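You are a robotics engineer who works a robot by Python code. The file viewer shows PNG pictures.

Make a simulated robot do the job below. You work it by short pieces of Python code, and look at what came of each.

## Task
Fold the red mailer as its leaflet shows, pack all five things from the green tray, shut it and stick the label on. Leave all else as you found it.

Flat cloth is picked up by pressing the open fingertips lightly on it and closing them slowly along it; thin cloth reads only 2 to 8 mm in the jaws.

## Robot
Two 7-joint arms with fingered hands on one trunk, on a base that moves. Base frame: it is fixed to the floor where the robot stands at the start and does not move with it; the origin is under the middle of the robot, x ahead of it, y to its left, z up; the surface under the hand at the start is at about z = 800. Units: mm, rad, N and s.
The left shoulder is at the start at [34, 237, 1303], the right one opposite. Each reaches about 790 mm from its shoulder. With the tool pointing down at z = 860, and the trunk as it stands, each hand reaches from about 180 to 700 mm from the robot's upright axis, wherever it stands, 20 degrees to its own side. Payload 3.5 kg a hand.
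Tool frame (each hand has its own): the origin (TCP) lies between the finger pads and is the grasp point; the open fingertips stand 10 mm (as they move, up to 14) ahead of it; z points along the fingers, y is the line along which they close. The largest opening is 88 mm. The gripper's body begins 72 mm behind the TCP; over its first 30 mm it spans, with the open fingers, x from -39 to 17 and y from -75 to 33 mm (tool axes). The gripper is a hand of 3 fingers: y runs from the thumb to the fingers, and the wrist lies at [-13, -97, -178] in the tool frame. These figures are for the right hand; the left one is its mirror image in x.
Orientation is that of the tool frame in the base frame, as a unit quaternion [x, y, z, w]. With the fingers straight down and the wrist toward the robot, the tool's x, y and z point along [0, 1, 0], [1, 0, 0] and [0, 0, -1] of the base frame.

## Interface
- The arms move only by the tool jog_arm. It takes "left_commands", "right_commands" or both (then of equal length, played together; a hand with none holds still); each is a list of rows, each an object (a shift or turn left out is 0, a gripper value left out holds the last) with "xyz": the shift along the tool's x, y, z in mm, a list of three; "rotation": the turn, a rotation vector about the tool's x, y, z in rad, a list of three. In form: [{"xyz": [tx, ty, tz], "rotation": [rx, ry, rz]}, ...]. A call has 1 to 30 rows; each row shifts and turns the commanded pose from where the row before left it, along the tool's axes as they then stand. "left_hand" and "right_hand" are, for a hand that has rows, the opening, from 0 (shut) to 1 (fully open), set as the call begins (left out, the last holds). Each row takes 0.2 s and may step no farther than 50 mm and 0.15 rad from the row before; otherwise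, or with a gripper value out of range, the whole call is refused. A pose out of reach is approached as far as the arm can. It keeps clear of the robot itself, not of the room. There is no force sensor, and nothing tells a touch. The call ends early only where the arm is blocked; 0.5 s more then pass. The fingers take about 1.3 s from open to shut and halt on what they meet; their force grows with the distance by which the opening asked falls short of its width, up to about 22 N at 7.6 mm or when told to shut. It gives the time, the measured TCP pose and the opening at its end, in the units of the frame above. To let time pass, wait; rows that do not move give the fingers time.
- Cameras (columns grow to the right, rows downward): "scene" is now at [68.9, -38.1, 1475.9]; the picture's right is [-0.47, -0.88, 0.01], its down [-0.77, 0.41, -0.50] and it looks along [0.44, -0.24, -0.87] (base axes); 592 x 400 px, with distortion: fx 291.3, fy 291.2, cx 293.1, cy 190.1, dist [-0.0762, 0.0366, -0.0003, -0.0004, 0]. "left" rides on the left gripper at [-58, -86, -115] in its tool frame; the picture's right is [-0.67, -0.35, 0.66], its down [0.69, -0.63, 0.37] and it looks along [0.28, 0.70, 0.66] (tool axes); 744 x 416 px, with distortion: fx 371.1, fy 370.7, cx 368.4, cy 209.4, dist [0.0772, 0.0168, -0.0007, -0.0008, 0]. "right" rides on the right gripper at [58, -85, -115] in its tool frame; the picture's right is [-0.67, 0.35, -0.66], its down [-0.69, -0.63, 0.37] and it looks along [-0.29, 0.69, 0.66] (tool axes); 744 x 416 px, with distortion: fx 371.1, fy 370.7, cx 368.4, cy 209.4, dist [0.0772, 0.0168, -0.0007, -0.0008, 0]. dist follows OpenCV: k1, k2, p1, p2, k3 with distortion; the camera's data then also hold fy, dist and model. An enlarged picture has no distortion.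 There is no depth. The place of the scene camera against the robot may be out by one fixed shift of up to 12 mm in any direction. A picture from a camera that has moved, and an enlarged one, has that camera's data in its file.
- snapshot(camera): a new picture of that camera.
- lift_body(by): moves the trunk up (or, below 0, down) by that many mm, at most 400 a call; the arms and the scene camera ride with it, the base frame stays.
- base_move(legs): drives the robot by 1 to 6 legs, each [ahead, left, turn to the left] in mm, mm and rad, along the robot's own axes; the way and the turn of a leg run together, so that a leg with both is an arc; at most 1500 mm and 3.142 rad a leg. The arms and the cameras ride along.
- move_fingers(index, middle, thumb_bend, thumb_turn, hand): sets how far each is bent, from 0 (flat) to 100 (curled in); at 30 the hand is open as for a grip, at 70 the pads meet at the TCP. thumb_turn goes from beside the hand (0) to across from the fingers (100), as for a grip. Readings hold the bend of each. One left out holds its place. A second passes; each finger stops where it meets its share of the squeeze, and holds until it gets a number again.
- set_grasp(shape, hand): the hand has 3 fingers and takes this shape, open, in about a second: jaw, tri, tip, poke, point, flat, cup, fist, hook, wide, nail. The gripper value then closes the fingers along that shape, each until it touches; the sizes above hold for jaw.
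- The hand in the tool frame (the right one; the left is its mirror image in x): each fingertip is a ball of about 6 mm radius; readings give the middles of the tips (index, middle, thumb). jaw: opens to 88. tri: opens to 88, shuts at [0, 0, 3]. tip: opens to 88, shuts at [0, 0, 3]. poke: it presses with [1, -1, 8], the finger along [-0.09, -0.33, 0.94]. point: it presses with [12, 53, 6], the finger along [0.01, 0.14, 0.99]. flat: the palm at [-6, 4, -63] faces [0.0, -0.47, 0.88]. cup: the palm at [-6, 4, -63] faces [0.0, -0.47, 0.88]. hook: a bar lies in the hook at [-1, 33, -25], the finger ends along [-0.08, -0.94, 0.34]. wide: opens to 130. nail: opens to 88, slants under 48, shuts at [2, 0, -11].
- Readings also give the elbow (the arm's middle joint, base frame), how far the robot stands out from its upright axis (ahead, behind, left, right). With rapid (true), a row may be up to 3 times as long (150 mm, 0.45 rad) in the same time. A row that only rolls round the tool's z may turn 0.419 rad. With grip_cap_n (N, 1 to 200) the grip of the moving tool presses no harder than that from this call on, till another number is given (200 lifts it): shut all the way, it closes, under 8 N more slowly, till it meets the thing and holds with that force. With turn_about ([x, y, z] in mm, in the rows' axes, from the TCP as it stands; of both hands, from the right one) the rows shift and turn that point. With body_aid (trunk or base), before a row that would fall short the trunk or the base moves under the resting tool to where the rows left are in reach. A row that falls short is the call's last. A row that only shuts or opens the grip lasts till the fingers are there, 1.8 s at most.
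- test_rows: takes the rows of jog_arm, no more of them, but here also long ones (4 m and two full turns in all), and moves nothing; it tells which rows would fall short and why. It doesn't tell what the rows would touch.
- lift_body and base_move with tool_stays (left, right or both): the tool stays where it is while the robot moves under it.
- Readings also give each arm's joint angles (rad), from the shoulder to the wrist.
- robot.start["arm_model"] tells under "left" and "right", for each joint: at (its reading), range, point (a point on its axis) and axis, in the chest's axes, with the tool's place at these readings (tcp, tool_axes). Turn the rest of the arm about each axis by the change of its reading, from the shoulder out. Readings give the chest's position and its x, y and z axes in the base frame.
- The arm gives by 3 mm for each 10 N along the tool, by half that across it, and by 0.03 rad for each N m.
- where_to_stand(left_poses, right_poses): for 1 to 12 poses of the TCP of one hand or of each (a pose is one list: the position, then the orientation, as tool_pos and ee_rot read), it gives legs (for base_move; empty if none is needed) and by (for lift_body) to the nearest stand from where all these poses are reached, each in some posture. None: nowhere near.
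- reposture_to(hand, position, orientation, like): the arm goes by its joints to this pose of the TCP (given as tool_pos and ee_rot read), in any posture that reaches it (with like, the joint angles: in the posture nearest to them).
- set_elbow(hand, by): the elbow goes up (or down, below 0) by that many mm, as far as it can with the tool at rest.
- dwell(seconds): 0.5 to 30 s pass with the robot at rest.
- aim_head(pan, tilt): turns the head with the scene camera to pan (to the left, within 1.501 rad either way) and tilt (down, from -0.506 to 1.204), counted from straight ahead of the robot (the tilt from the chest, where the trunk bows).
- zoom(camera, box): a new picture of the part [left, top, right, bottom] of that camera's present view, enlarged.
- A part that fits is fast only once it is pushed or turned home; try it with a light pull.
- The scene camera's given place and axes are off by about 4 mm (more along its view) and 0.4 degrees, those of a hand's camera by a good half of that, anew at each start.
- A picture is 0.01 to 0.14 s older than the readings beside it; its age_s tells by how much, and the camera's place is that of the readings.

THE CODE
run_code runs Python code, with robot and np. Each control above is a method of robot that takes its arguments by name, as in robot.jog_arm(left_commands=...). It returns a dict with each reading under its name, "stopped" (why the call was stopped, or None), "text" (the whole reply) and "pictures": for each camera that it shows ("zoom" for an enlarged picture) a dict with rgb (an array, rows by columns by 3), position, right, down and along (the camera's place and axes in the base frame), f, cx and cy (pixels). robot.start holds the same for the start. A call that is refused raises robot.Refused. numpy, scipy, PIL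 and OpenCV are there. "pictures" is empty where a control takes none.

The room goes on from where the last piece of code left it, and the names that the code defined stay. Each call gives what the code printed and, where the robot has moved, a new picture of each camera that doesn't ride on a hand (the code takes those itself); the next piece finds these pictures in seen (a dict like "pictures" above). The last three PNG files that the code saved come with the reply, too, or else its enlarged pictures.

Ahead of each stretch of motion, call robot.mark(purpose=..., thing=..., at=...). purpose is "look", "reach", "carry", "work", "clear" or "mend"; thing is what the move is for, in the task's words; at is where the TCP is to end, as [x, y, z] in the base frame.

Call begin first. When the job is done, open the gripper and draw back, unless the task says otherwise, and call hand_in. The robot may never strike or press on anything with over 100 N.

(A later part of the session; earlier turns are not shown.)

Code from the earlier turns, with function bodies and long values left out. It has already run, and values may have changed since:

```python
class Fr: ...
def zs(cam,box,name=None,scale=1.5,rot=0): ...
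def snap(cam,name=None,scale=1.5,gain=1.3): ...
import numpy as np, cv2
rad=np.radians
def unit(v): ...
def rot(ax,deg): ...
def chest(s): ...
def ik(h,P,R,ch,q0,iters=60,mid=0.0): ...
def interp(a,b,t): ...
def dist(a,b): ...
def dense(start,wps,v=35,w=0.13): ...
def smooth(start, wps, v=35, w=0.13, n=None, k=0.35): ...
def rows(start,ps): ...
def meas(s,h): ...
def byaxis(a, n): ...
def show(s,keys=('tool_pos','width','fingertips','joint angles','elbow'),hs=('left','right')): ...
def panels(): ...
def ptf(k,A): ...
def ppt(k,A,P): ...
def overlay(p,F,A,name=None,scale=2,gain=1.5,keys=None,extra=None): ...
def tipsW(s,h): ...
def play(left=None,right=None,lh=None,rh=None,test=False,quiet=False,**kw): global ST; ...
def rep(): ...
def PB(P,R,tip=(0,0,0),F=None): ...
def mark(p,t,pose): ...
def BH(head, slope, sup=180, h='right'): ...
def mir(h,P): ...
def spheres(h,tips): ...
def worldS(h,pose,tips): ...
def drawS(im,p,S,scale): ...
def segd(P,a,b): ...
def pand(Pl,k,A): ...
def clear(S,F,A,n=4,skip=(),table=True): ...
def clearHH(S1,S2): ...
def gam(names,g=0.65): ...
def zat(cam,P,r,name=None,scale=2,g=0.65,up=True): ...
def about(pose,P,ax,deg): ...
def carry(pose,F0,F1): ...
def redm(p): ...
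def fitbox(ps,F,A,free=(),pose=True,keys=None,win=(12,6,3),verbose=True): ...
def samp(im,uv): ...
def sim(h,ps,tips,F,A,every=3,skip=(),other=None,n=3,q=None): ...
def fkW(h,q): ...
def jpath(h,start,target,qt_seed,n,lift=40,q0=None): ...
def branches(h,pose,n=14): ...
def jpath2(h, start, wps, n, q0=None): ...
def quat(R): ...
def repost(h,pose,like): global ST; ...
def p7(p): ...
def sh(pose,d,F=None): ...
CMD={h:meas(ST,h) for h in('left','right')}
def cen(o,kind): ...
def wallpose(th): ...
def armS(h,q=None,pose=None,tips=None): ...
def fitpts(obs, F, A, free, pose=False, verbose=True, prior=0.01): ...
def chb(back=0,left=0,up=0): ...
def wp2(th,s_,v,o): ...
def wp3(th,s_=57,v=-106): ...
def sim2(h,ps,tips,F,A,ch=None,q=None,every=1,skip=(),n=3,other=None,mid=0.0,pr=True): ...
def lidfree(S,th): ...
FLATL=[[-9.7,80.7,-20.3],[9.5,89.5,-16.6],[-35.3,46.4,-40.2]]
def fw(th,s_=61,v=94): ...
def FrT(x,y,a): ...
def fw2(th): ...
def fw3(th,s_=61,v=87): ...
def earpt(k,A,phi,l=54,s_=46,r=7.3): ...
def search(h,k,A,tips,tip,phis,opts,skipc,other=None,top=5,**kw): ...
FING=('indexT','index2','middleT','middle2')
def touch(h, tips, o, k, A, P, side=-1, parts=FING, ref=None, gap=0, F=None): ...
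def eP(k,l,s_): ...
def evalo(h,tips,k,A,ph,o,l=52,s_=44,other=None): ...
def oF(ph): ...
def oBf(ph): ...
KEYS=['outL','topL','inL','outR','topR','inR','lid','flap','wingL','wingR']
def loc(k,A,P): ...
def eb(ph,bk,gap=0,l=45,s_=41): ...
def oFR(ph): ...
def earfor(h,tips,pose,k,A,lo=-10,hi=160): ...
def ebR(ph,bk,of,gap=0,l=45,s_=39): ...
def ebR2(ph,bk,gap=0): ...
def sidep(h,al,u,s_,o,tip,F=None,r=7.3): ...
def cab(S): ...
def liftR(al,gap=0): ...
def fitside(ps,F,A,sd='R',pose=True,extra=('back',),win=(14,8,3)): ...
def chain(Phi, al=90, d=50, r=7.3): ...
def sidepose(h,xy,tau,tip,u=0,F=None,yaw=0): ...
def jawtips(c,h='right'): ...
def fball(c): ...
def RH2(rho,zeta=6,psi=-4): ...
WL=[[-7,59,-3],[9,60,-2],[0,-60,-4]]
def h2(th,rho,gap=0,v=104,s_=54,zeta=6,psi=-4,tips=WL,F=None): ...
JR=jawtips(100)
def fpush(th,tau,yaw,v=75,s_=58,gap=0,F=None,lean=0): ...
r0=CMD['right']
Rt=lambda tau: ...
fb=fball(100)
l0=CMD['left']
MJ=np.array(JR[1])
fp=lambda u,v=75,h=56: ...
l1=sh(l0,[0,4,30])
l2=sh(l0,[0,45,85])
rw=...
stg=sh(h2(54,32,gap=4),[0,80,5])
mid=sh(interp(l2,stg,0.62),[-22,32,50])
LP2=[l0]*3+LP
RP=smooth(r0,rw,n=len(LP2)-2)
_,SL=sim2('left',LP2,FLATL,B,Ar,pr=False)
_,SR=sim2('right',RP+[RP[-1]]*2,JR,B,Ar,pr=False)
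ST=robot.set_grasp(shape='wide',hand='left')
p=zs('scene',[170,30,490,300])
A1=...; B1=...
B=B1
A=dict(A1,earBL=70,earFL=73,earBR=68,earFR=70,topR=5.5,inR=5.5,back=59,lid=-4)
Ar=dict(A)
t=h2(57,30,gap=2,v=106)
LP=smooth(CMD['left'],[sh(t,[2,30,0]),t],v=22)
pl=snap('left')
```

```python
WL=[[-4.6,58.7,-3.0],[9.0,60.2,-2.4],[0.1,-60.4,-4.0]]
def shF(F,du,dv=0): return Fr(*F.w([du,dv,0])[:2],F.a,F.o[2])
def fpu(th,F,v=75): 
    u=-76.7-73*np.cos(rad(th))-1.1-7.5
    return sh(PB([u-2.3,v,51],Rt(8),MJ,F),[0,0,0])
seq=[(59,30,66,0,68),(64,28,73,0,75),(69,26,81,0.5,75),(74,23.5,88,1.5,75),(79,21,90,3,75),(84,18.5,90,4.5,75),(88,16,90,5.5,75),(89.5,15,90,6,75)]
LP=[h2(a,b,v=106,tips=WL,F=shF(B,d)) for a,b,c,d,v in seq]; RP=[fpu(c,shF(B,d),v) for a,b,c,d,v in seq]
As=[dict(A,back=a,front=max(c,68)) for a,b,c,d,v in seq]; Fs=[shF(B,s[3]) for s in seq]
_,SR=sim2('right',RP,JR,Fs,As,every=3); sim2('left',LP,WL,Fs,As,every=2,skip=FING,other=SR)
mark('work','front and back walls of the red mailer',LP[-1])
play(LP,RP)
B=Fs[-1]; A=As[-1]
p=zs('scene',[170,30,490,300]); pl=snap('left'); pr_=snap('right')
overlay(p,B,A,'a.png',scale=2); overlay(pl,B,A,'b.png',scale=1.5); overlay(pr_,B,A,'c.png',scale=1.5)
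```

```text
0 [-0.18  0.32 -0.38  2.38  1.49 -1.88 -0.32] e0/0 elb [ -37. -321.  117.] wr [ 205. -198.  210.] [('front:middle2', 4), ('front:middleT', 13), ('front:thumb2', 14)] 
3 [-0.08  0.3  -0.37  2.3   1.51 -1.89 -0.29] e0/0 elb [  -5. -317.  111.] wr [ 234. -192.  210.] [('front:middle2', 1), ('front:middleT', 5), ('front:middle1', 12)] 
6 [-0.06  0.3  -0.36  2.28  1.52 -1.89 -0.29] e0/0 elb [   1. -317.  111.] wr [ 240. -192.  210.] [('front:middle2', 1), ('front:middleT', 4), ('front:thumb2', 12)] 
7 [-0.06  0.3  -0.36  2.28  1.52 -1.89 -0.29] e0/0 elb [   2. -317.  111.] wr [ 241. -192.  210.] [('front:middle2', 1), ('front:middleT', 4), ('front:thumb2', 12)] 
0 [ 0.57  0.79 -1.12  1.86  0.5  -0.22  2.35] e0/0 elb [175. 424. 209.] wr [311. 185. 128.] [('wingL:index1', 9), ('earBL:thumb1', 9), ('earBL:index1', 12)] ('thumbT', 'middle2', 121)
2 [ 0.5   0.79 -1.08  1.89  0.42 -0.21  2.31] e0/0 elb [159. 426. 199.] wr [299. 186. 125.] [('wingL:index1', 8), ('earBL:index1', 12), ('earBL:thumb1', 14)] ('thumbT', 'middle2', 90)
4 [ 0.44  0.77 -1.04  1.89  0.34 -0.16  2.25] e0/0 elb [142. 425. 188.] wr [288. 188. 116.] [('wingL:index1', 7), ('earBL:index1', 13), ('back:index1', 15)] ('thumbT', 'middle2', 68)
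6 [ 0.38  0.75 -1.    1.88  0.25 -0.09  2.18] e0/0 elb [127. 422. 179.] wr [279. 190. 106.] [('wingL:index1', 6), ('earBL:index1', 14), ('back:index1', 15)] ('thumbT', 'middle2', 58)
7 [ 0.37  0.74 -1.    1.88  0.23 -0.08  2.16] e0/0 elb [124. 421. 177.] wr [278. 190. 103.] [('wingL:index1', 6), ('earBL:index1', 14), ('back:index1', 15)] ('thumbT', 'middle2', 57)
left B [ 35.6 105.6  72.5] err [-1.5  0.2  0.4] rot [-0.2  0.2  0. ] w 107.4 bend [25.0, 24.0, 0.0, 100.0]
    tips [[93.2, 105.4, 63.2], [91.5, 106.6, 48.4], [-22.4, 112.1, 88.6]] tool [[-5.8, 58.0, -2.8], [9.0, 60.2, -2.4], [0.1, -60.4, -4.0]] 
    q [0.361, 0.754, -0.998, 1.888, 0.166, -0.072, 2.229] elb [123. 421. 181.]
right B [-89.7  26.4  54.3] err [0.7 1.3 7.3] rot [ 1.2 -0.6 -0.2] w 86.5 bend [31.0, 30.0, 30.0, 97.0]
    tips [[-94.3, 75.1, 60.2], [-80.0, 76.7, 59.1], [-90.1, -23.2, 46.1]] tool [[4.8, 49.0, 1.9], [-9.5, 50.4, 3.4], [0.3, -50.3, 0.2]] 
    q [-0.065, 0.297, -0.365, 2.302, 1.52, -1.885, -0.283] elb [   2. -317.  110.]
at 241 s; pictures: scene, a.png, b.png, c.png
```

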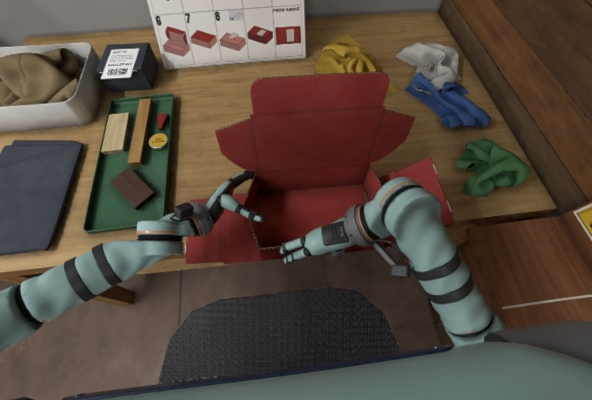

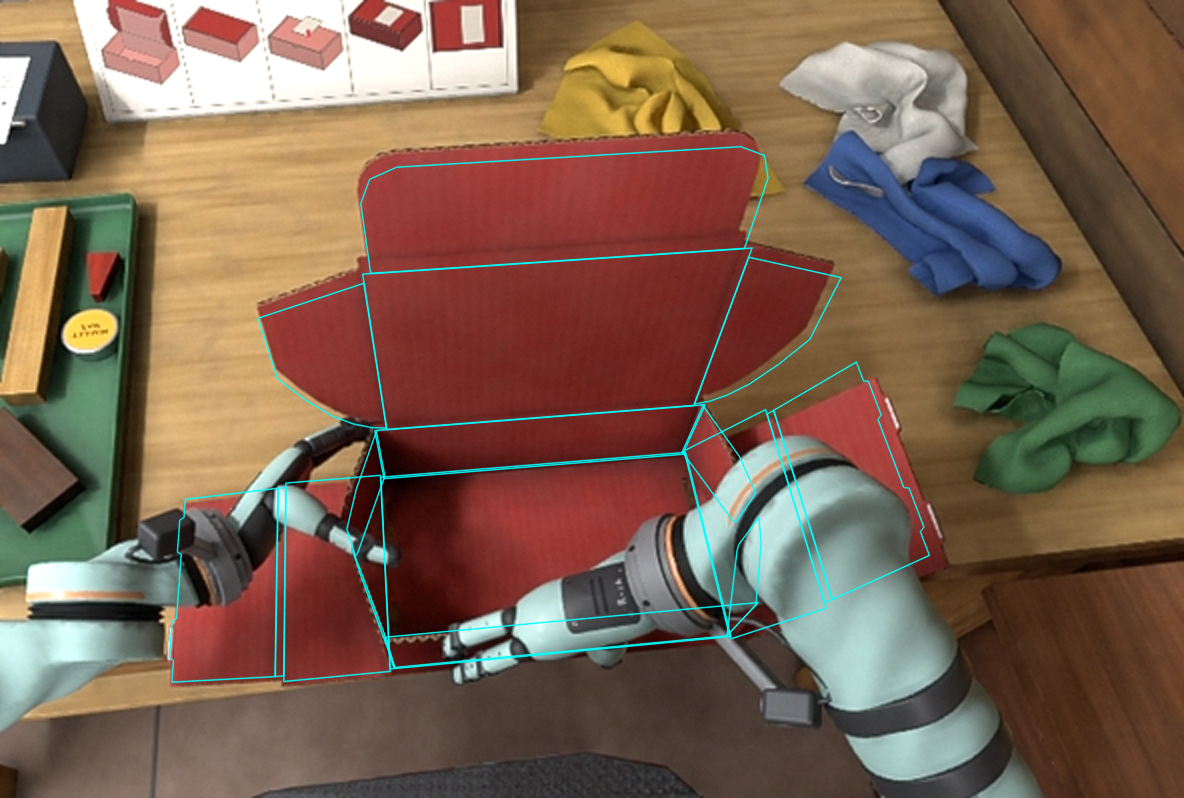

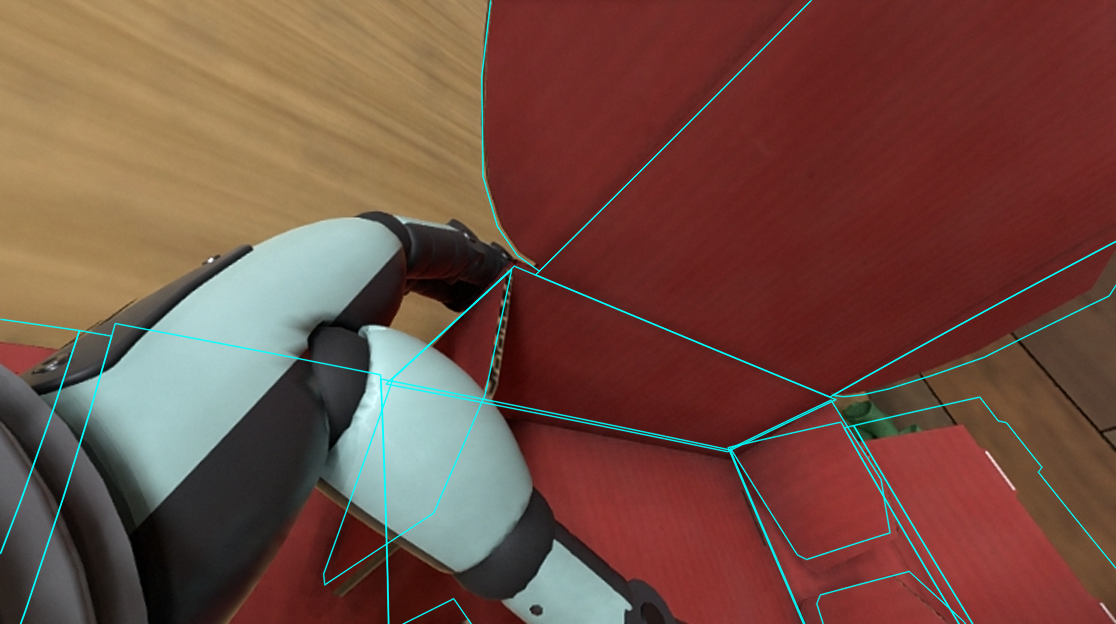

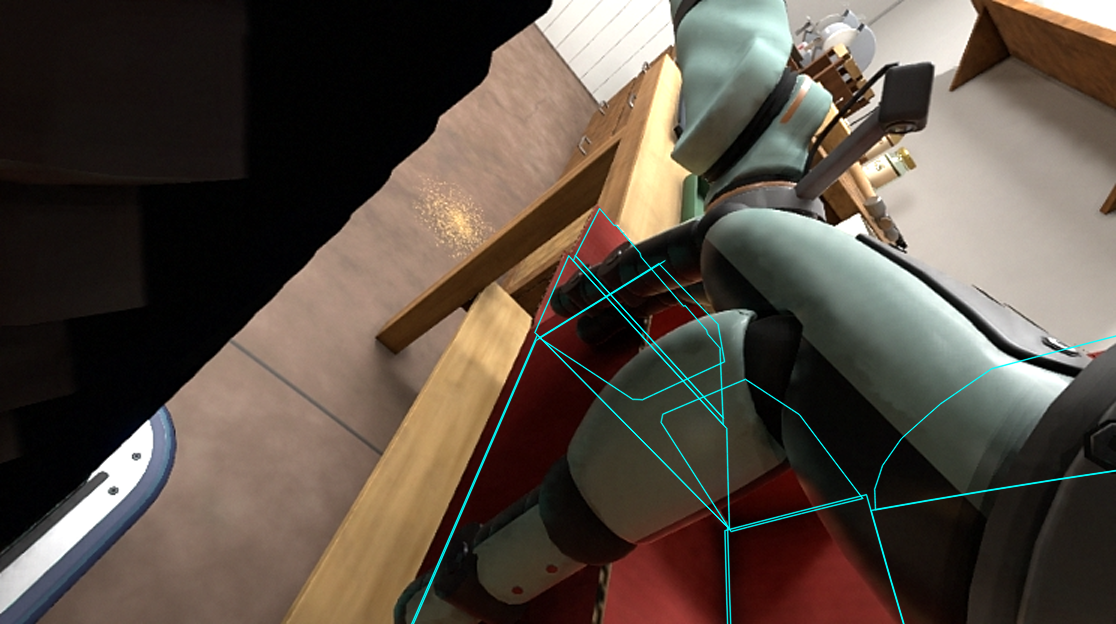

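```python
B1,A1=fitbox([p,pl],B,dict(A,outR=41,lid=-6),free=('back','lid','outR','inR'),pose=True,keys=KEYS,win=(16,8,3))
z=zat('scene',B.w([-10,125,50]),110,'c.png')
overlay(z,B1,A1,'a.png',scale=1.6,keys=['earFL','earBL','front','back','base','outL']); overlay(pl,B1,A1,'b.png',scale=1.5)
```

```text
fit n 280 med 0.74 TB [322.7 -96.7] ang -1.21 {'back': np.float64(83.0), 'lid': np.float64(0.5), 'outR': np.float64(41.8), 'inR': np.float64(-4.3)}
at 241 s; pictures: c.png, a.png, b.png
```

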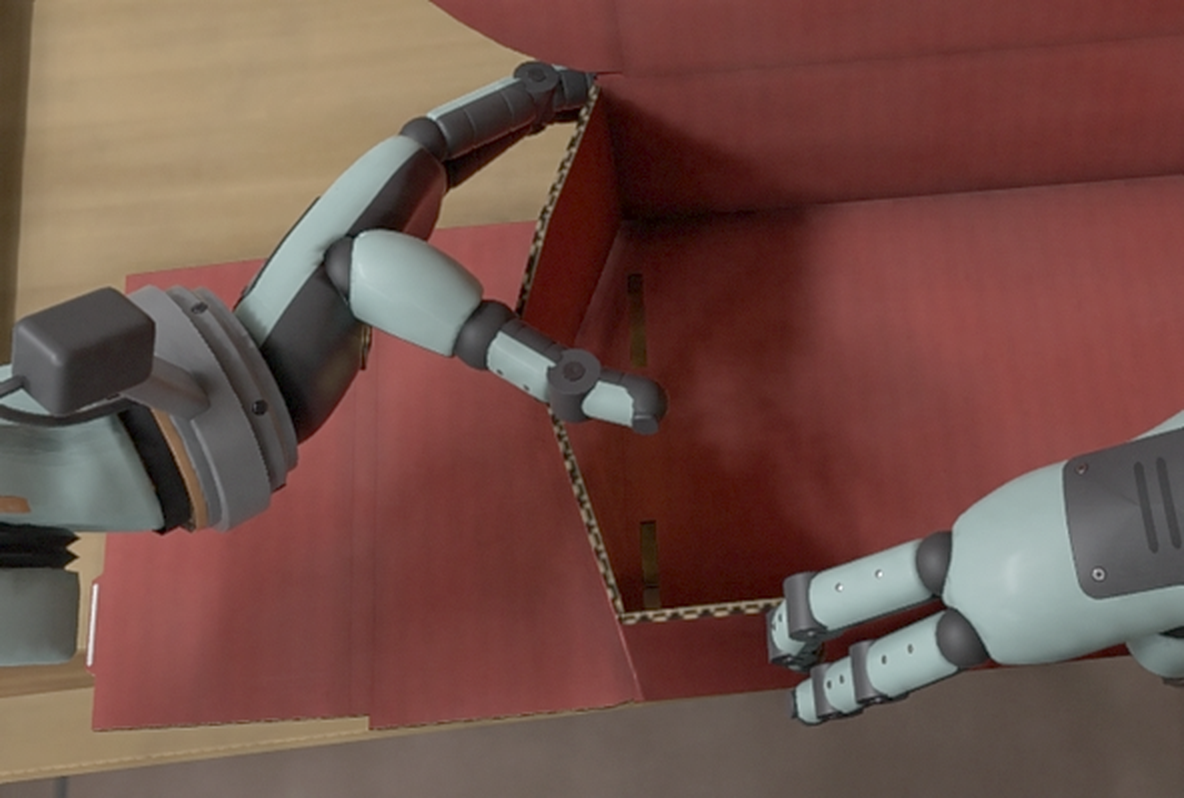

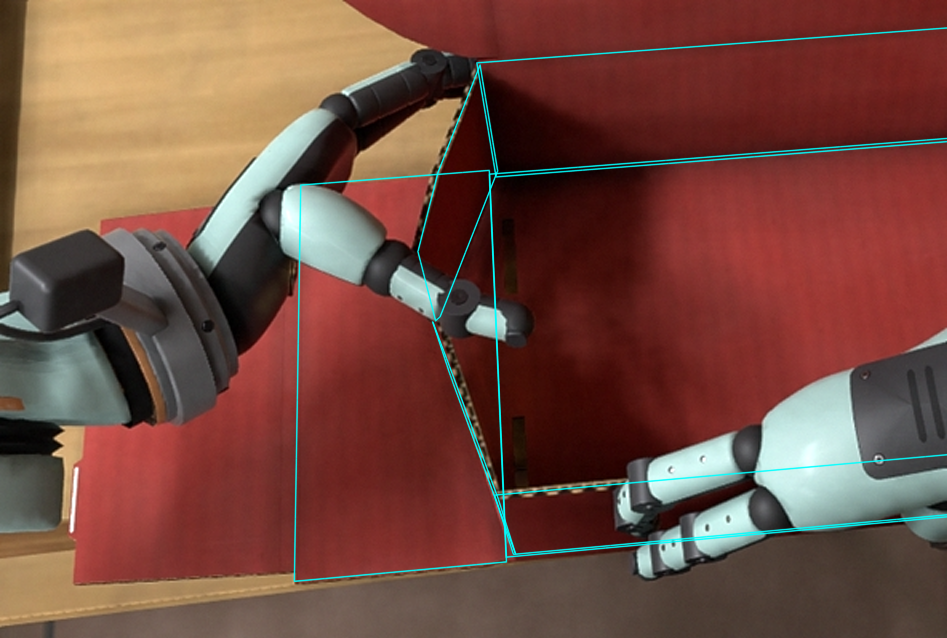

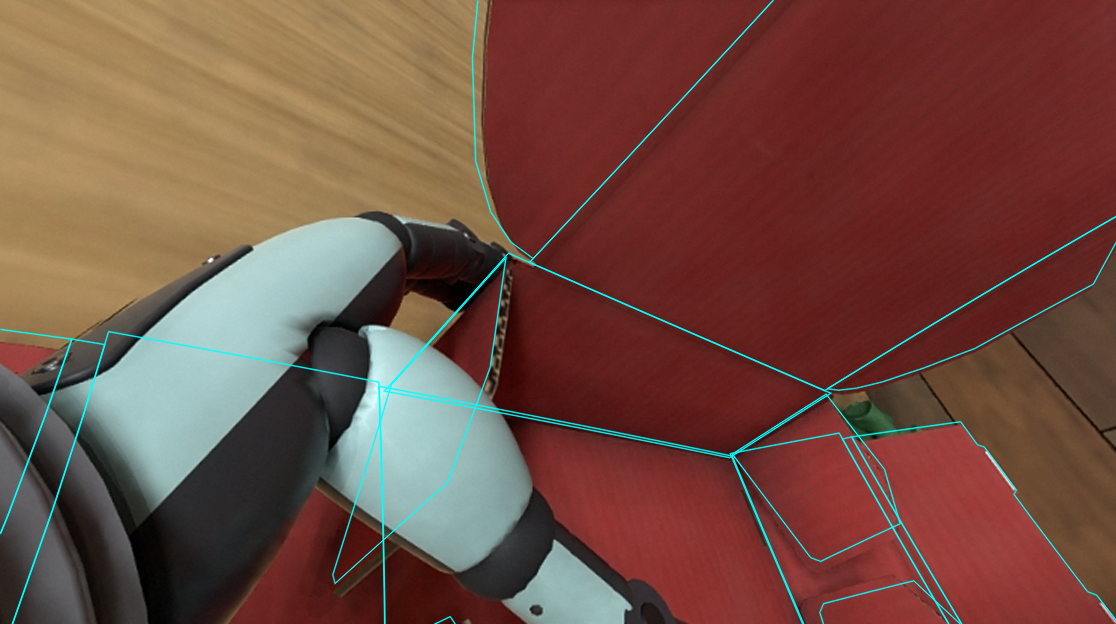

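```python
B=FrT(323.2,-97,-1.2); A=dict(A1,back=86,lid=-2,front=91,outR=41.8,topR=2,inR=2)
WL1=[[-5,63,-5.8],[9,65,-5.8],[0,-64.5,-7]]
def thumbcross(pose,tips,vc=134):
    T=np.array(tips[2]); d=unit(np.array([0.1*-1,np.sin(rad(18)),-np.cos(rad(18))]))
    a=B.l(pose[0]+pose[1]@T); b=B.l(pose[0]+pose[1]@(T+30*d)); return a.round(1),(a+(b-a)*(vc-a[1])/(b[1]-a[1])).round(1)
Ar=dict(A)
for rho in(12,9,7,6,5,4): print(rho,thumbcross(h2(90,rho,v=106,tips=WL1,s_=54),WL1))
print('now',thumbcross(CMD['left'],WL))
LP=[h2(88,13,v=106,tips=WL1),h2(89.5,10,v=106,tips=WL1),h2(90,7.5,v=106,tips=WL1),h2(90,5.5,v=106,tips=WL1)]
sim2('left',LP,WL1,B,dict(A,back=90),skip=FING)
play(LP,None,test=True)
```

```text
12 (array([-36.4, 112.9,  83.7]), array([-27.5, 134. ,  86.7]))
9 (array([-38.2, 113.7,  77.1]), array([-29.7, 134. ,  80.4]))
7 (array([-38.9, 114.2,  72.7]), array([-30.6, 134. ,  76.2]))
6 (array([-39.1, 114.5,  70.5]), array([-31., 134.,  74.]))
5 (array([-38.9, 114.7,  68.3]), array([-30.8, 134. ,  71.9]))
4 (array([-39.1, 115. ,  66. ]), array([-31.1, 134. ,  69.7]))
now (array([-24.2, 110.9,  87.9]), array([-14.5, 134. ,  90.8]))
0 [ 0.34  0.73 -0.99  1.87  0.13 -0.05  2.19] e0/0 elb [118. 419. 174.] wr [273. 189.  98.] [('wingL:index1', 6), ('earFL:thumb2', 11), ('earBL:index1', 13)] 
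1 [ 0.31  0.71 -0.97  1.85  0.08  0.01  2.15] e0/0 elb [110. 416. 169.] wr [270. 190.  90.] [('earFL:thumb2', 5), ('wingL:index1', 6), ('earBL:index1', 12)] 
2 [ 0.3   0.7  -0.96  1.83  0.04  0.05  2.11] e0/0 elb [105. 412. 165.] wr [269. 191.  83.] [('earFL:thumb2', -1), ('wingL:index1', 7), ('earBL:index1', 12)] 
3 [ 0.28  0.68 -0.95  1.81  0.01  0.09  2.08] e0/0 elb [101. 410. 162.] wr [269. 192.  78.] [('earFL:thumb2', -5), ('wingL:index1', 8), ('earFL:thumb1', 11)] 
every row is in reach
left fingertips at the last pose, as now bent (base frame): [[397.0, -88.0, 861.0], [398.0, -87.0, 847.0], [285.0, -50.0, 867.0]]
at 241 s; pictures: scene
```

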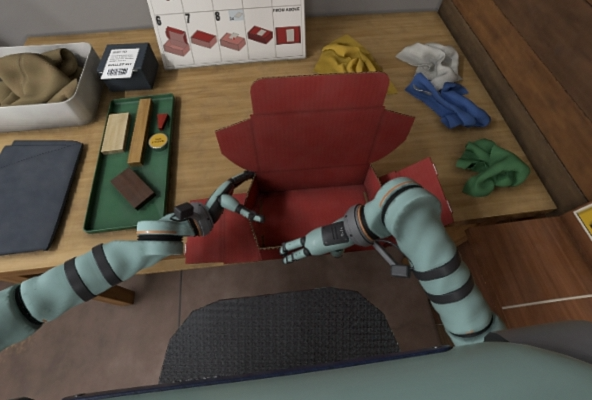

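```python
WL1=[[-5,64.2,-6.6],[9,66.3,-6.6],[0,-65.8,-8]]
LP=[h2(87,14,v=106,tips=WL1),h2(89,11.5,v=106,tips=WL1),h2(89.5,9,v=106,tips=WL1),h2(89.5,7,v=106,tips=WL1),h2(89.5,5.5,v=106,tips=WL1)]
print(thumbcross(LP[-1],WL1))
mark('work','front-left ear of the red mailer',LP[-1])
play(LP,None,lh=0.91)
A=dict(A,back=89)
z=zat('scene',B.w([-10,125,50]),110,'c.png'); pl=snap('left'); overlay(pl,B,A,'b.png',scale=1.5)
p=zs('scene',[170,30,490,300]); overlay(p,B,A,'a.png',scale=2)
```

```text
(array([-40.8, 115. ,  69.5]), array([-32.8, 134. ,  73. ]))
left B [ 22.8 103.8  61.7] err [-1.2  0.7 -0.7] rot [ 0.  -0.  -0.4] w 119.6 bend [18.0, 21.0, 1.0, 100.0]
    tips [[88.7, 107.9, 61.8], [85.5, 106.2, 47.3], [-38.1, 113.3, 68.2]] tool [[-5.4, 65.1, -9.1], [9.1, 63.4, -5.6], [-0.1, -61.8, -5.5]] 
    q [0.279, 0.695, -0.948, 1.819, 0.017, 0.094, 2.066] elb [102. 409. 164.]
right B [-92.6  25.   54. ] err [0.7 1.1 7. ] rot [ 1.1 -0.6 -0.2] w 85.1 bend [31.0, 31.0, 30.0, 97.0]
    tips [[-97.5, 73.6, 59.8], [-82.3, 74.3, 59.0], [-92.9, -24.7, 45.8]] tool [[4.8, 49.0, 1.9], [-10.4, 49.5, 3.0], [0.3, -50.3, 0.2]] 
    q [-0.065, 0.297, -0.365, 2.302, 1.518, -1.885, -0.283] elb [   2. -317.  110.]
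at 243 s; pictures: scene, c.png, b.png, a.png
```

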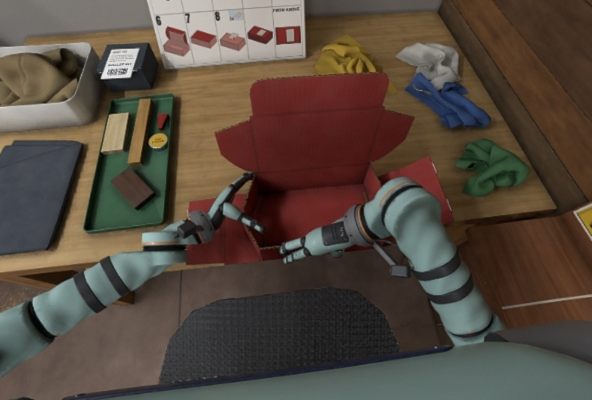

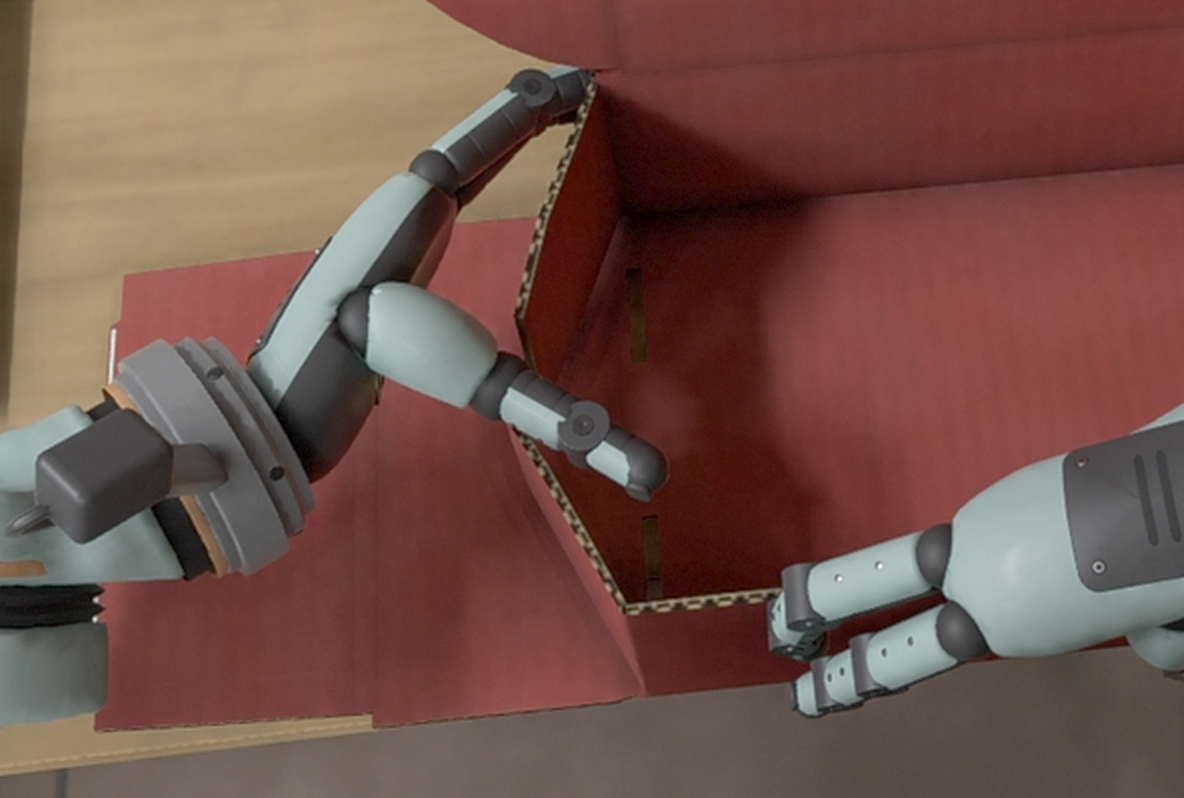

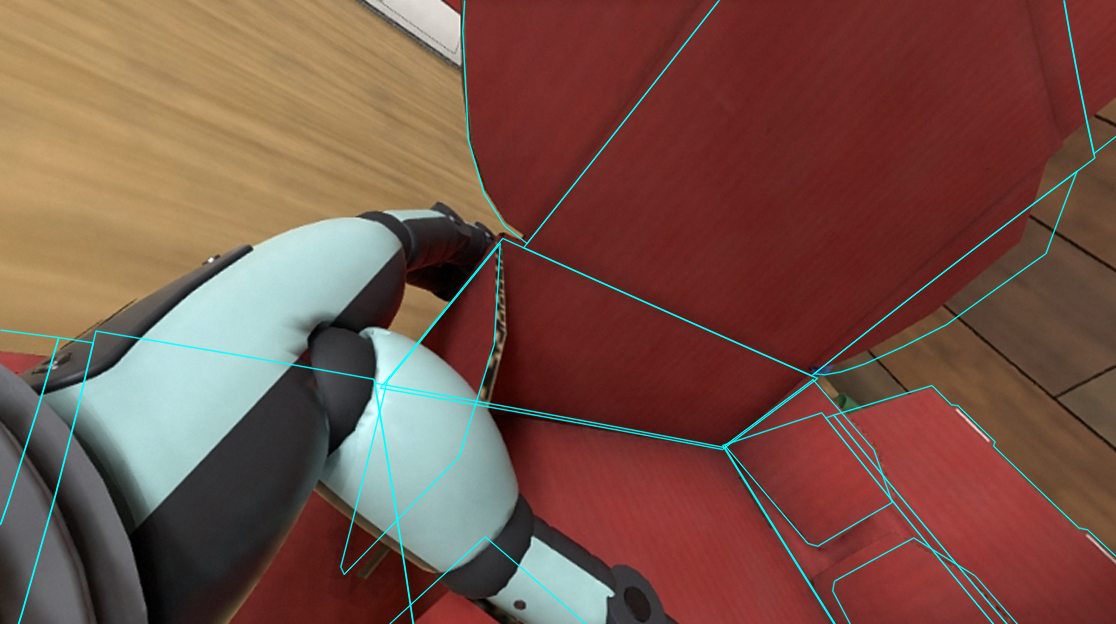

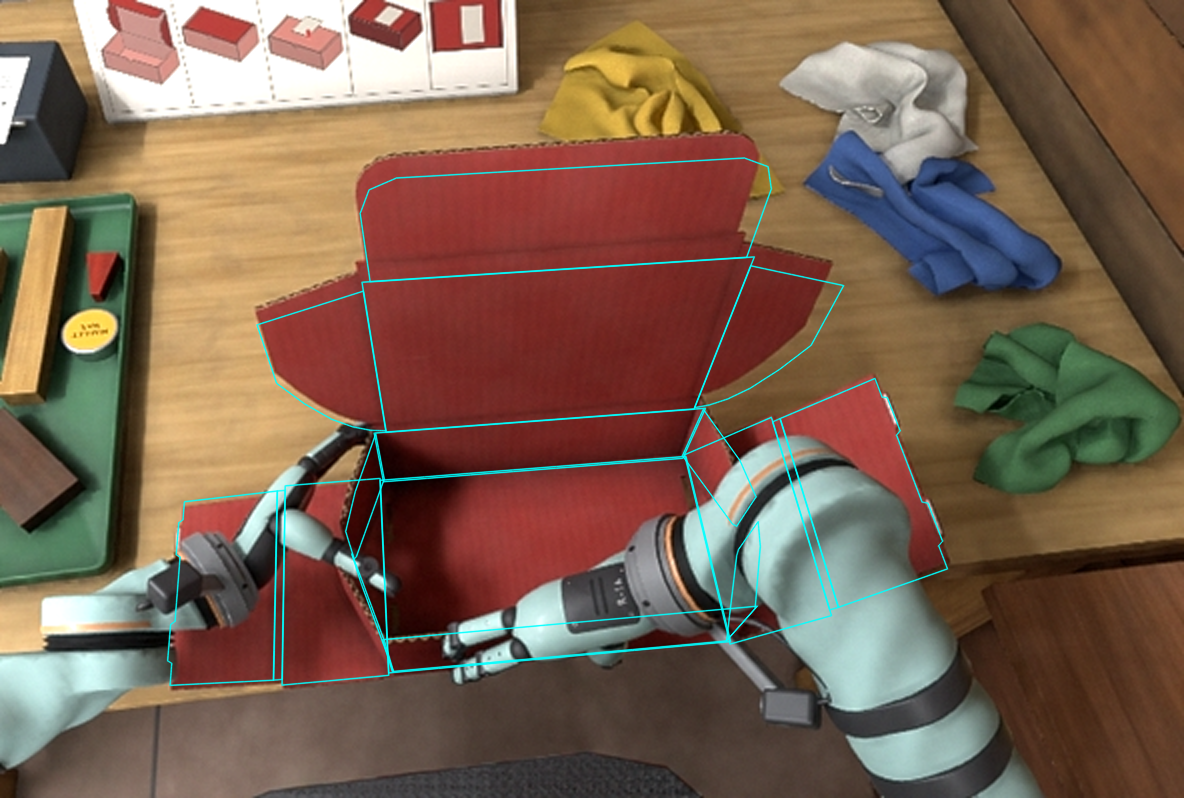

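```python
obsB,_=fitbox([p,pl],B,dict(A,back=88,lid=-5),free=('back','lid','outR','inR'),pose=True,keys=KEYS,win=(12,6,3)); print(_)
def wtips(c):
    if c<=100: T=jawtips(c,'left')
    else:
        f=(c-100)/20.6; T=(np.array(jawtips(100,'left'))*(1-f)+np.array(WL)*f).tolist()
    return T
Ar=dict(A,back=88,lid=-5,earFL=62)
def cc(c,rho,th=88,h=48,v=107,psi=-4,zeta=6,gap=0):
    T=wtips(c); R=RH2(rho,zeta,psi)
    return touch('left',T,R,'back',dict(Ar,back=th),[76.7+h,v],gap=gap,ref=np.array(T[1]))
def rp(pose,c,Aa=None):
    T=wtips(c); S=worldS('left',pose,T)
    print(c,'tips',B.l(pose[0]+np.array(T)@pose[1].T).round(0).tolist(),'knuckle',B.l([s for s in S if s[2]=='thumb2'][2][0]).round(0),clear(S,B,Aa or Ar,4,skip=FING))
for c in(46,40,34):
    for rho in(38,30,24,20): print(rho,end=' '); rp(cc(c,rho),c)
print(B.l(cc(126,5.5)[0]),B.l(CMD['left'][0]))
```

```text
fit n 295 med 0.86 TB [322.3 -96.4] ang -0.84 {'back': np.float64(83.7), 'lid': np.float64(0.2), 'outR': np.float64(43.9), 'inR': np.float64(-4.2)}
{'back': np.float64(83.66784618412721), 'lid': np.float64(0.20380351752301945), 'flap': -2, 'earBL': 70, 'earBR': 68, 'front': 91, 'earFL': 73, 'earFR': 70, 'outR': np.float64(43.88806381746359), 'topR': 2, 'inR': np.float64(-4.241797018714291)}
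38 46 tips [[94.0, 106.0, 60.0], [86.0, 107.0, 49.0], [55.0, 107.0, 84.0]] knuckle [ 55. 125.  89.] [('earBL:thumb2', 9), ('wingL:thumb1', 10), ('wingL:palm', 15), ('wingL:thumb2', 16)]
30 46 tips [[92.0, 106.0, 61.0], [86.0, 107.0, 49.0], [51.0, 108.0, 79.0]] knuckle [ 50. 126.  84.] [('earBL:thumb2', 5), ('wingL:thumb1', 15), ('wingL:palm', 17), ('earBL:thumbT', 18)]
24 46 tips [[91.0, 106.0, 62.0], [86.0, 107.0, 49.0], [48.0, 109.0, 75.0]] knuckle [ 47. 127.  80.] [('earBL:thumb2', 1), ('earBL:thumb1', 15), ('earBL:thumbT', 17), ('wingL:palm', 19)]
20 46 tips [[90.0, 106.0, 62.0], [86.0, 107.0, 49.0], [46.0, 109.0, 73.0]] knuckle [ 45. 127.  77.] [('earBL:thumb2', -1), ('earBL:thumb1', 14), ('earBL:thumbT', 17), ('wingL:palm', 21)]
38 40 tips [[94.0, 106.0, 60.0], [86.0, 107.0, 49.0], [60.0, 107.0, 80.0]] knuckle [ 59. 125.  86.] [('earBL:thumb2', 5), ('wingL:thumb1', 7), ('wingL:thumb2', 12), ('lid:thumb2', 12)]
30 40 tips [[92.0, 106.0, 61.0], [86.0, 107.0, 49.0], [56.0, 108.0, 76.0]] knuckle [ 55. 126.  82.] [('earBL:thumb2', 2), ('wingL:thumb1', 12), ('earBL:thumbT', 15), ('wingL:thumb2', 15)]
24 40 tips [[91.0, 106.0, 62.0], [86.0, 107.0, 49.0], [53.0, 108.0, 73.0]] knuckle [ 52. 126.  78.] [('earBL:thumb2', -1), ('earBL:thumb1', 15), ('earBL:thumbT', 15), ('wingL:thumb1', 17)]
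20 40 tips [[90.0, 106.0, 62.0], [86.0, 107.0, 49.0], [52.0, 109.0, 71.0]] knuckle [ 50. 127.  76.] [('earBL:thumb2', -3), ('earBL:thumb1', 14), ('earBL:thumbT', 16), ('wingL:thumb1', 19)]
38 34 tips [[94.0, 106.0, 60.0], [86.0, 107.0, 49.0], [65.0, 107.0, 77.0]] knuckle [ 64. 124.  83.] [('earBL:thumb2', 2), ('wingL:thumb1', 4), ('wingL:thumb2', 7), ('lid:thumbT', 7)]
30 34 tips [[92.0, 106.0, 61.0], [86.0, 107.0, 49.0], [61.0, 107.0, 73.0]] knuckle [ 59. 125.  79.] [('earBL:thumb2', -1), ('wingL:thumb1', 10), ('back:thumb2', 10), ('wingL:thumb2', 10)]
24 34 tips [[91.0, 106.0, 62.0], [86.0, 107.0, 49.0], [59.0, 108.0, 71.0]] knuckle [ 57. 126.  76.] [('earBL:thumb2', -4), ('back:thumb2', 13), ('back:thumbT', 13), ('lid:thumb2', 13)]
20 34 tips [[90.0, 106.0, 62.0], [86.0, 107.0, 49.0], [57.0, 108.0, 69.0]] knuckle [ 55. 126.  74.] [('earBL:thumb2', -5), ('earBL:thumb1', 14), ('earBL:thumbT', 14), ('back:thumbT', 14)]
[ 27.91  105.952  63.144] [ 24.034 103.11   62.421]
at 243 s; pictures: none, as the robot has not moved
```

```python
B=FrT(322.6,-96.6,-0.95)
c0=126; c1=54; g1=(c1-13)/131
P1=[cc(126,11,v=106),cc(126,15,v=106)]
cs=np.linspace(c0,c1,6)[1:]; rh=[18,21,24,28,32]; vs=[105,104,103,102,101]
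P2=[cc(c,r_,v=v_,th=87) for c,r_,v_ in zip(cs,rh,vs)]
for p_ in P1: rp(p_,126)
for p_,c in zip(P2,cs): rp(p_,c)
for r_ in(24,20,16): rp(cc(c1,r_,v=101,th=90),c1,dict(Ar,back=90))
sim2('left',P1+P2,wtips(c1),B,Ar,skip=FING);
play(P1+P2,None,test=True)
```

```text
126 tips [[90.0, 105.0, 62.0], [89.0, 106.0, 49.0], [-32.0, 113.0, 81.0]] knuckle [-25. 130.  84.] [('wingL:index1', 6), ('earFL:thumb2', 12), ('earBL:index1', 12), ('back:index1', 14)]
126 tips [[91.0, 105.0, 62.0], [89.0, 106.0, 49.0], [-30.0, 112.0, 90.0]] knuckle [-22. 129.  92.] [('wingL:index1', 5), ('earBL:index1', 13), ('back:index1', 14), ('earBL:palm', 15)]
111.6 tips [[92.0, 104.0, 62.0], [89.0, 105.0, 48.0], [-15.0, 109.0, 91.0]] knuckle [ -8. 127.  94.] [('wingL:index1', 6), ('earBL:index1', 15), ('back:index1', 15), ('earBL:middle1', 18)]
97.2 tips [[91.0, 103.0, 62.0], [87.0, 104.0, 49.0], [-0.0, 108.0, 92.0]] knuckle [  4. 126.  94.] [('wingL:index1', 9), ('earBL:index1', 16), ('back:index1', 16), ('earBL:middle1', 19)]
82.8 tips [[91.0, 102.0, 62.0], [87.0, 103.0, 49.0], [15.0, 106.0, 90.0]] knuckle [ 18. 124.  93.] [('wingL:index1', 12), ('earBL:index1', 18), ('back:index1', 18), ('earBL:thumb1', 19)]
68.4 tips [[92.0, 101.0, 61.0], [87.0, 102.0, 49.0], [30.0, 104.0, 88.0]] knuckle [ 32. 122.  92.] [('earBL:thumb2', 14), ('wingL:palm', 16), ('earBL:thumb1', 17), ('wingL:index1', 17)]
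54.0 tips [[93.0, 100.0, 61.0], [87.0, 101.0, 49.0], [46.0, 102.0, 85.0]] knuckle [ 46. 120.  89.] [('earBL:thumb2', 11), ('wingL:palm', 12), ('wingL:thumb1', 15), ('earBL:thumb1', 16)]
54 tips [[89.0, 100.0, 62.0], [84.0, 101.0, 49.0], [38.0, 103.0, 79.0]] knuckle [ 38. 121.  84.] [('earBL:thumb2', 7), ('earBL:thumb1', 13), ('wingL:palm', 15), ('wingL:index1', 20)]
54 tips [[88.0, 100.0, 63.0], [85.0, 101.0, 49.0], [37.0, 103.0, 76.0]] knuckle [ 37. 122.  80.] [('earBL:thumb2', 3), ('earBL:thumb1', 10), ('wingL:palm', 16), ('wingL:index1', 19)]
54 tips [[88.0, 100.0, 63.0], [85.0, 101.0, 49.0], [35.0, 104.0, 72.0]] knuckle [ 35. 122.  77.] [('earBL:thumb2', 0), ('earBL:thumb1', 8), ('wingL:index1', 18), ('wingL:palm', 18)]
0 [ 0.32  0.72 -0.97  1.86  0.1  -0.01  2.16] e0/0 elb [112. 417. 171.] wr [271. 191.  94.] [('earBL:index1', 3), ('earBL:middle1', 6), ('wingL:index1', 8)] 
1 [ 0.36  0.75 -1.    1.89  0.16 -0.08  2.22] e0/0 elb [121. 422. 178.] wr [274. 190. 104.] [('earBL:index1', 3), ('earBL:middle1', 6), ('wingL:index1', 6)] 
2 [ 0.4   0.77 -1.02  1.89  0.22 -0.11  2.27] e0/0 elb [133. 425. 186.] wr [282. 191. 110.] [('wingL:index1', 2), ('earBL:index1', 8), ('earBL:middle1', 10)] 
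3 [ 0.45  0.78 -1.05  1.88  0.27 -0.14  2.31] e0/0 elb [144. 427. 193.] wr [290. 192. 116.] [('wingL:index1', 3), ('earBL:index1', 11), ('back:index1', 12)] 
4 [ 0.5   0.8  -1.08  1.87  0.33 -0.16  2.35] e0/0 elb [156. 427. 201.] wr [299. 191. 120.] [('wingL:index1', 8), ('earBL:thumb2', 12), ('earBL:index1', 14)] 
5 [ 0.56  0.81 -1.12  1.86  0.4  -0.18  2.4 ] e0/0 elb [171. 427. 211.] wr [309. 190. 125.] [('earBL:thumb2', 12), ('wingL:index1', 15), ('earBL:thumb1', 16)] 
6 [ 0.63  0.82 -1.17  1.84  0.47 -0.2   2.45] e0/0 elb [187. 426. 221.] wr [319. 188. 130.] [('earBL:thumb2', 11), ('wingL:palm', 12), ('wingL:thumb1', 15)] 
every row is in reach
left fingertips at the last pose, as now bent (base frame): [[443.0, -87.0, 840.0], [433.0, -86.0, 830.0], [335.0, -62.0, 902.0]]
at 243 s; pictures: scene
```

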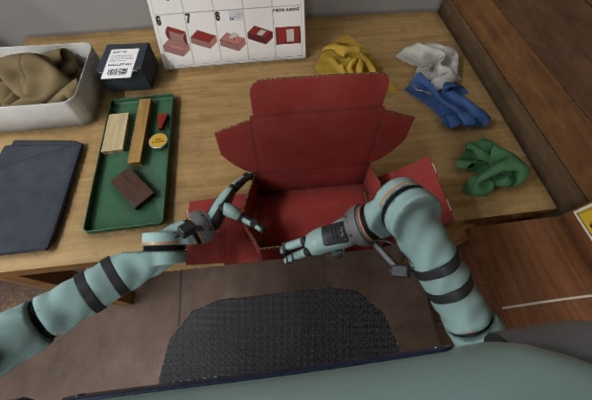

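```python
c1=51; g1=(c1-13)/131
P1=[sh(cc(126,11,v=106),[-2,-1,0]),sh(cc(126,15,v=106),[-1,0,0])]
cs=np.linspace(c0,c1,6)[1:]; rh=[18,20.5,23,26,29]; vs=[105,104,103,102,101]
P2=[cc(c,r_,v=v_,th=87) for c,r_,v_ in zip(cs,rh,vs)]
mark('mend','back-left ear of the red mailer',P2[-1])
play(P1,None,quiet=True)
play(P2,None,lh=float(g1),grip_cap_n=10)
z=zat('scene',B.w([20,125,50]),110,'c.png'); pl=snap('left'); overlay(pl,B,Ar,'b.png',scale=1.5,keys=['earBL','back','base'])
```

```text
left B [ 67.7 107.3  68.2] err [-1.7  1.2 -0.9] rot [ 0.  -0.1 -0.4] w 104.2 bend [24.0, 24.0, 15.0, 99.0]
    tips [[121.5, 109.4, 45.1], [115.1, 110.4, 32.0], [24.6, 108.4, 92.4]] tool [[-5.2, 58.2, -3.7], [9.4, 58.9, -2.9], [-0.4, -49.5, -0.4]] 
    q [0.59, 0.812, -1.145, 1.836, 0.438, -0.166, 2.386] elb [178. 427. 218.]
right B [-92.   25.1  54.3] err [0.7 1.2 7.3] rot [ 1.1 -0.7 -0.4] w 86.0 bend [31.0, 30.0, 30.0, 97.0]
    tips [[-96.5, 73.8, 60.1], [-82.5, 75.0, 59.5], [-92.5, -24.6, 46.1]] tool [[4.8, 49.0, 1.9], [-9.2, 50.2, 2.9], [0.3, -50.3, 0.2]] 
    q [-0.066, 0.297, -0.367, 2.306, 1.517, -1.885, -0.279] elb [   2. -317.  110.]
at 246 s; pictures: scene, c.png, b.png
```

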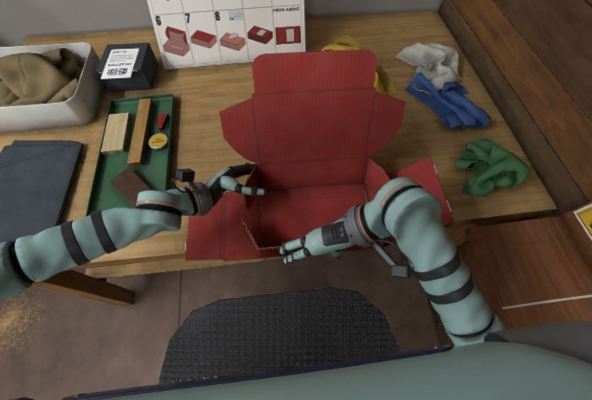

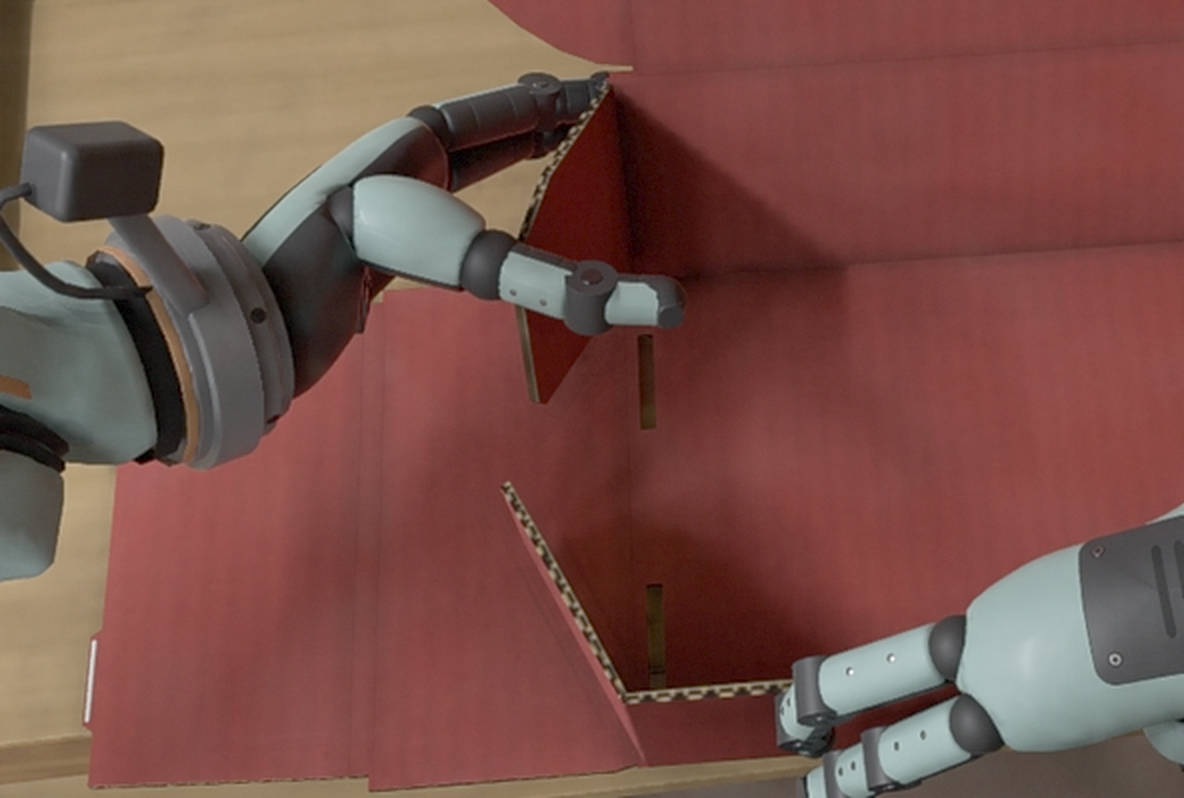

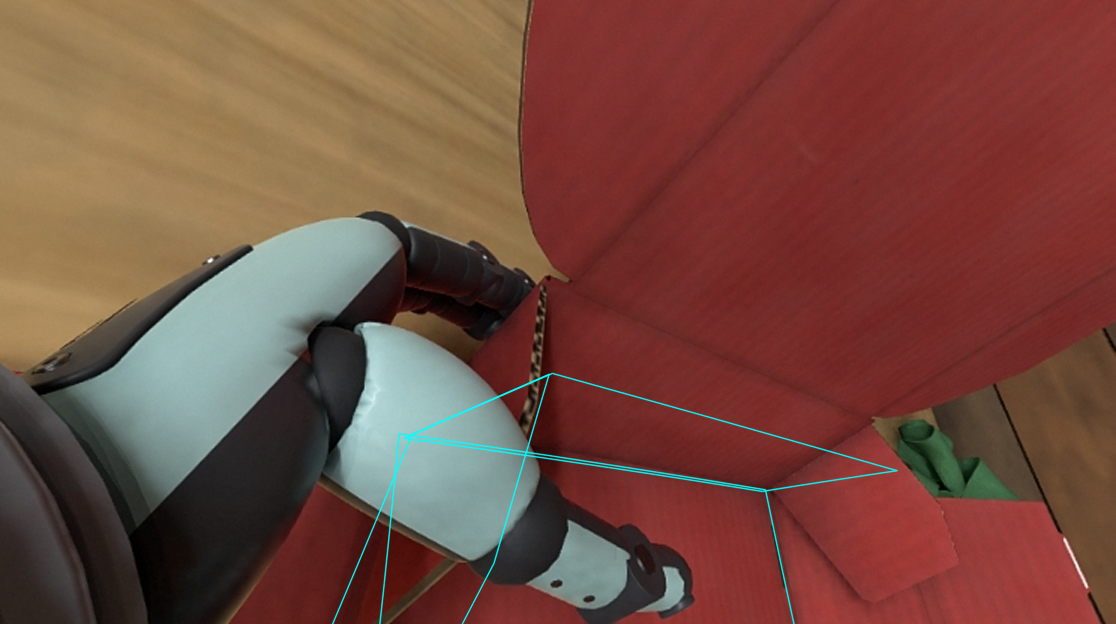

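```python
print(ST['text'])
s=robot.snapshot(camera='left'); print(s['text'])
z=zat('scene',B.w([20,125,50]),110,'c.png')
```

```text
time_s: 245.4
left_tool_pos: [384.2, -78.9, 866.2]
left_ee_rot: [-0.475, -0.572, 0.623, -0.244]
left_width: 104.2
left_shape: wide
left_bend: [24.0, 24.0, 15.0, 99.0]
left_fingertips: [[-5.2, 58.2, -3.7], [9.4, 58.9, -2.9], [-0.4, -49.5, -0.4]]
left_joint angles: [0.59, 0.812, -1.145, 1.836, 0.438, -0.166, 2.386]
left_elbow: [269.0, 375.9, 1015.5]
right_tool_pos: [209.4, -120.2, 852.3]
right_ee_rot: [0.124, 0.989, 0.078, 0.016]
right_width: 86.0
right_shape: jaw
right_bend: [31.0, 30.0, 30.0, 97.0]
right_fingertips: [[4.8, 49.0, 1.9], [-9.2, 50.2, 2.9], [0.3, -50.3, 0.2]]
right_joint angles: [-0.066, 0.297, -0.367, 2.306, 1.517, -1.885, -0.279]
right_elbow: [-69.3, -309.7, 907.5]
left joints allow a turn about the tool's z of: [6.283, -0.698]
trunk travel left (down, up): [-278.0, 177.0]
robot x, y, heading: [-13.1, 7.9, -0.227]
stands out: [473.0, 248.0, 493.0, 384.0]
chest position: [-18.0, 4.8, 1202.5]
chest axes: [[0.9707, -0.2248, -0.0853], [0.2256, 0.9742, -0.0004], [0.0831, -0.0189, 0.9964]]
head pan, tilt: [-0.12, 1.0]
taken
at 248 s; pictures: c.png
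```

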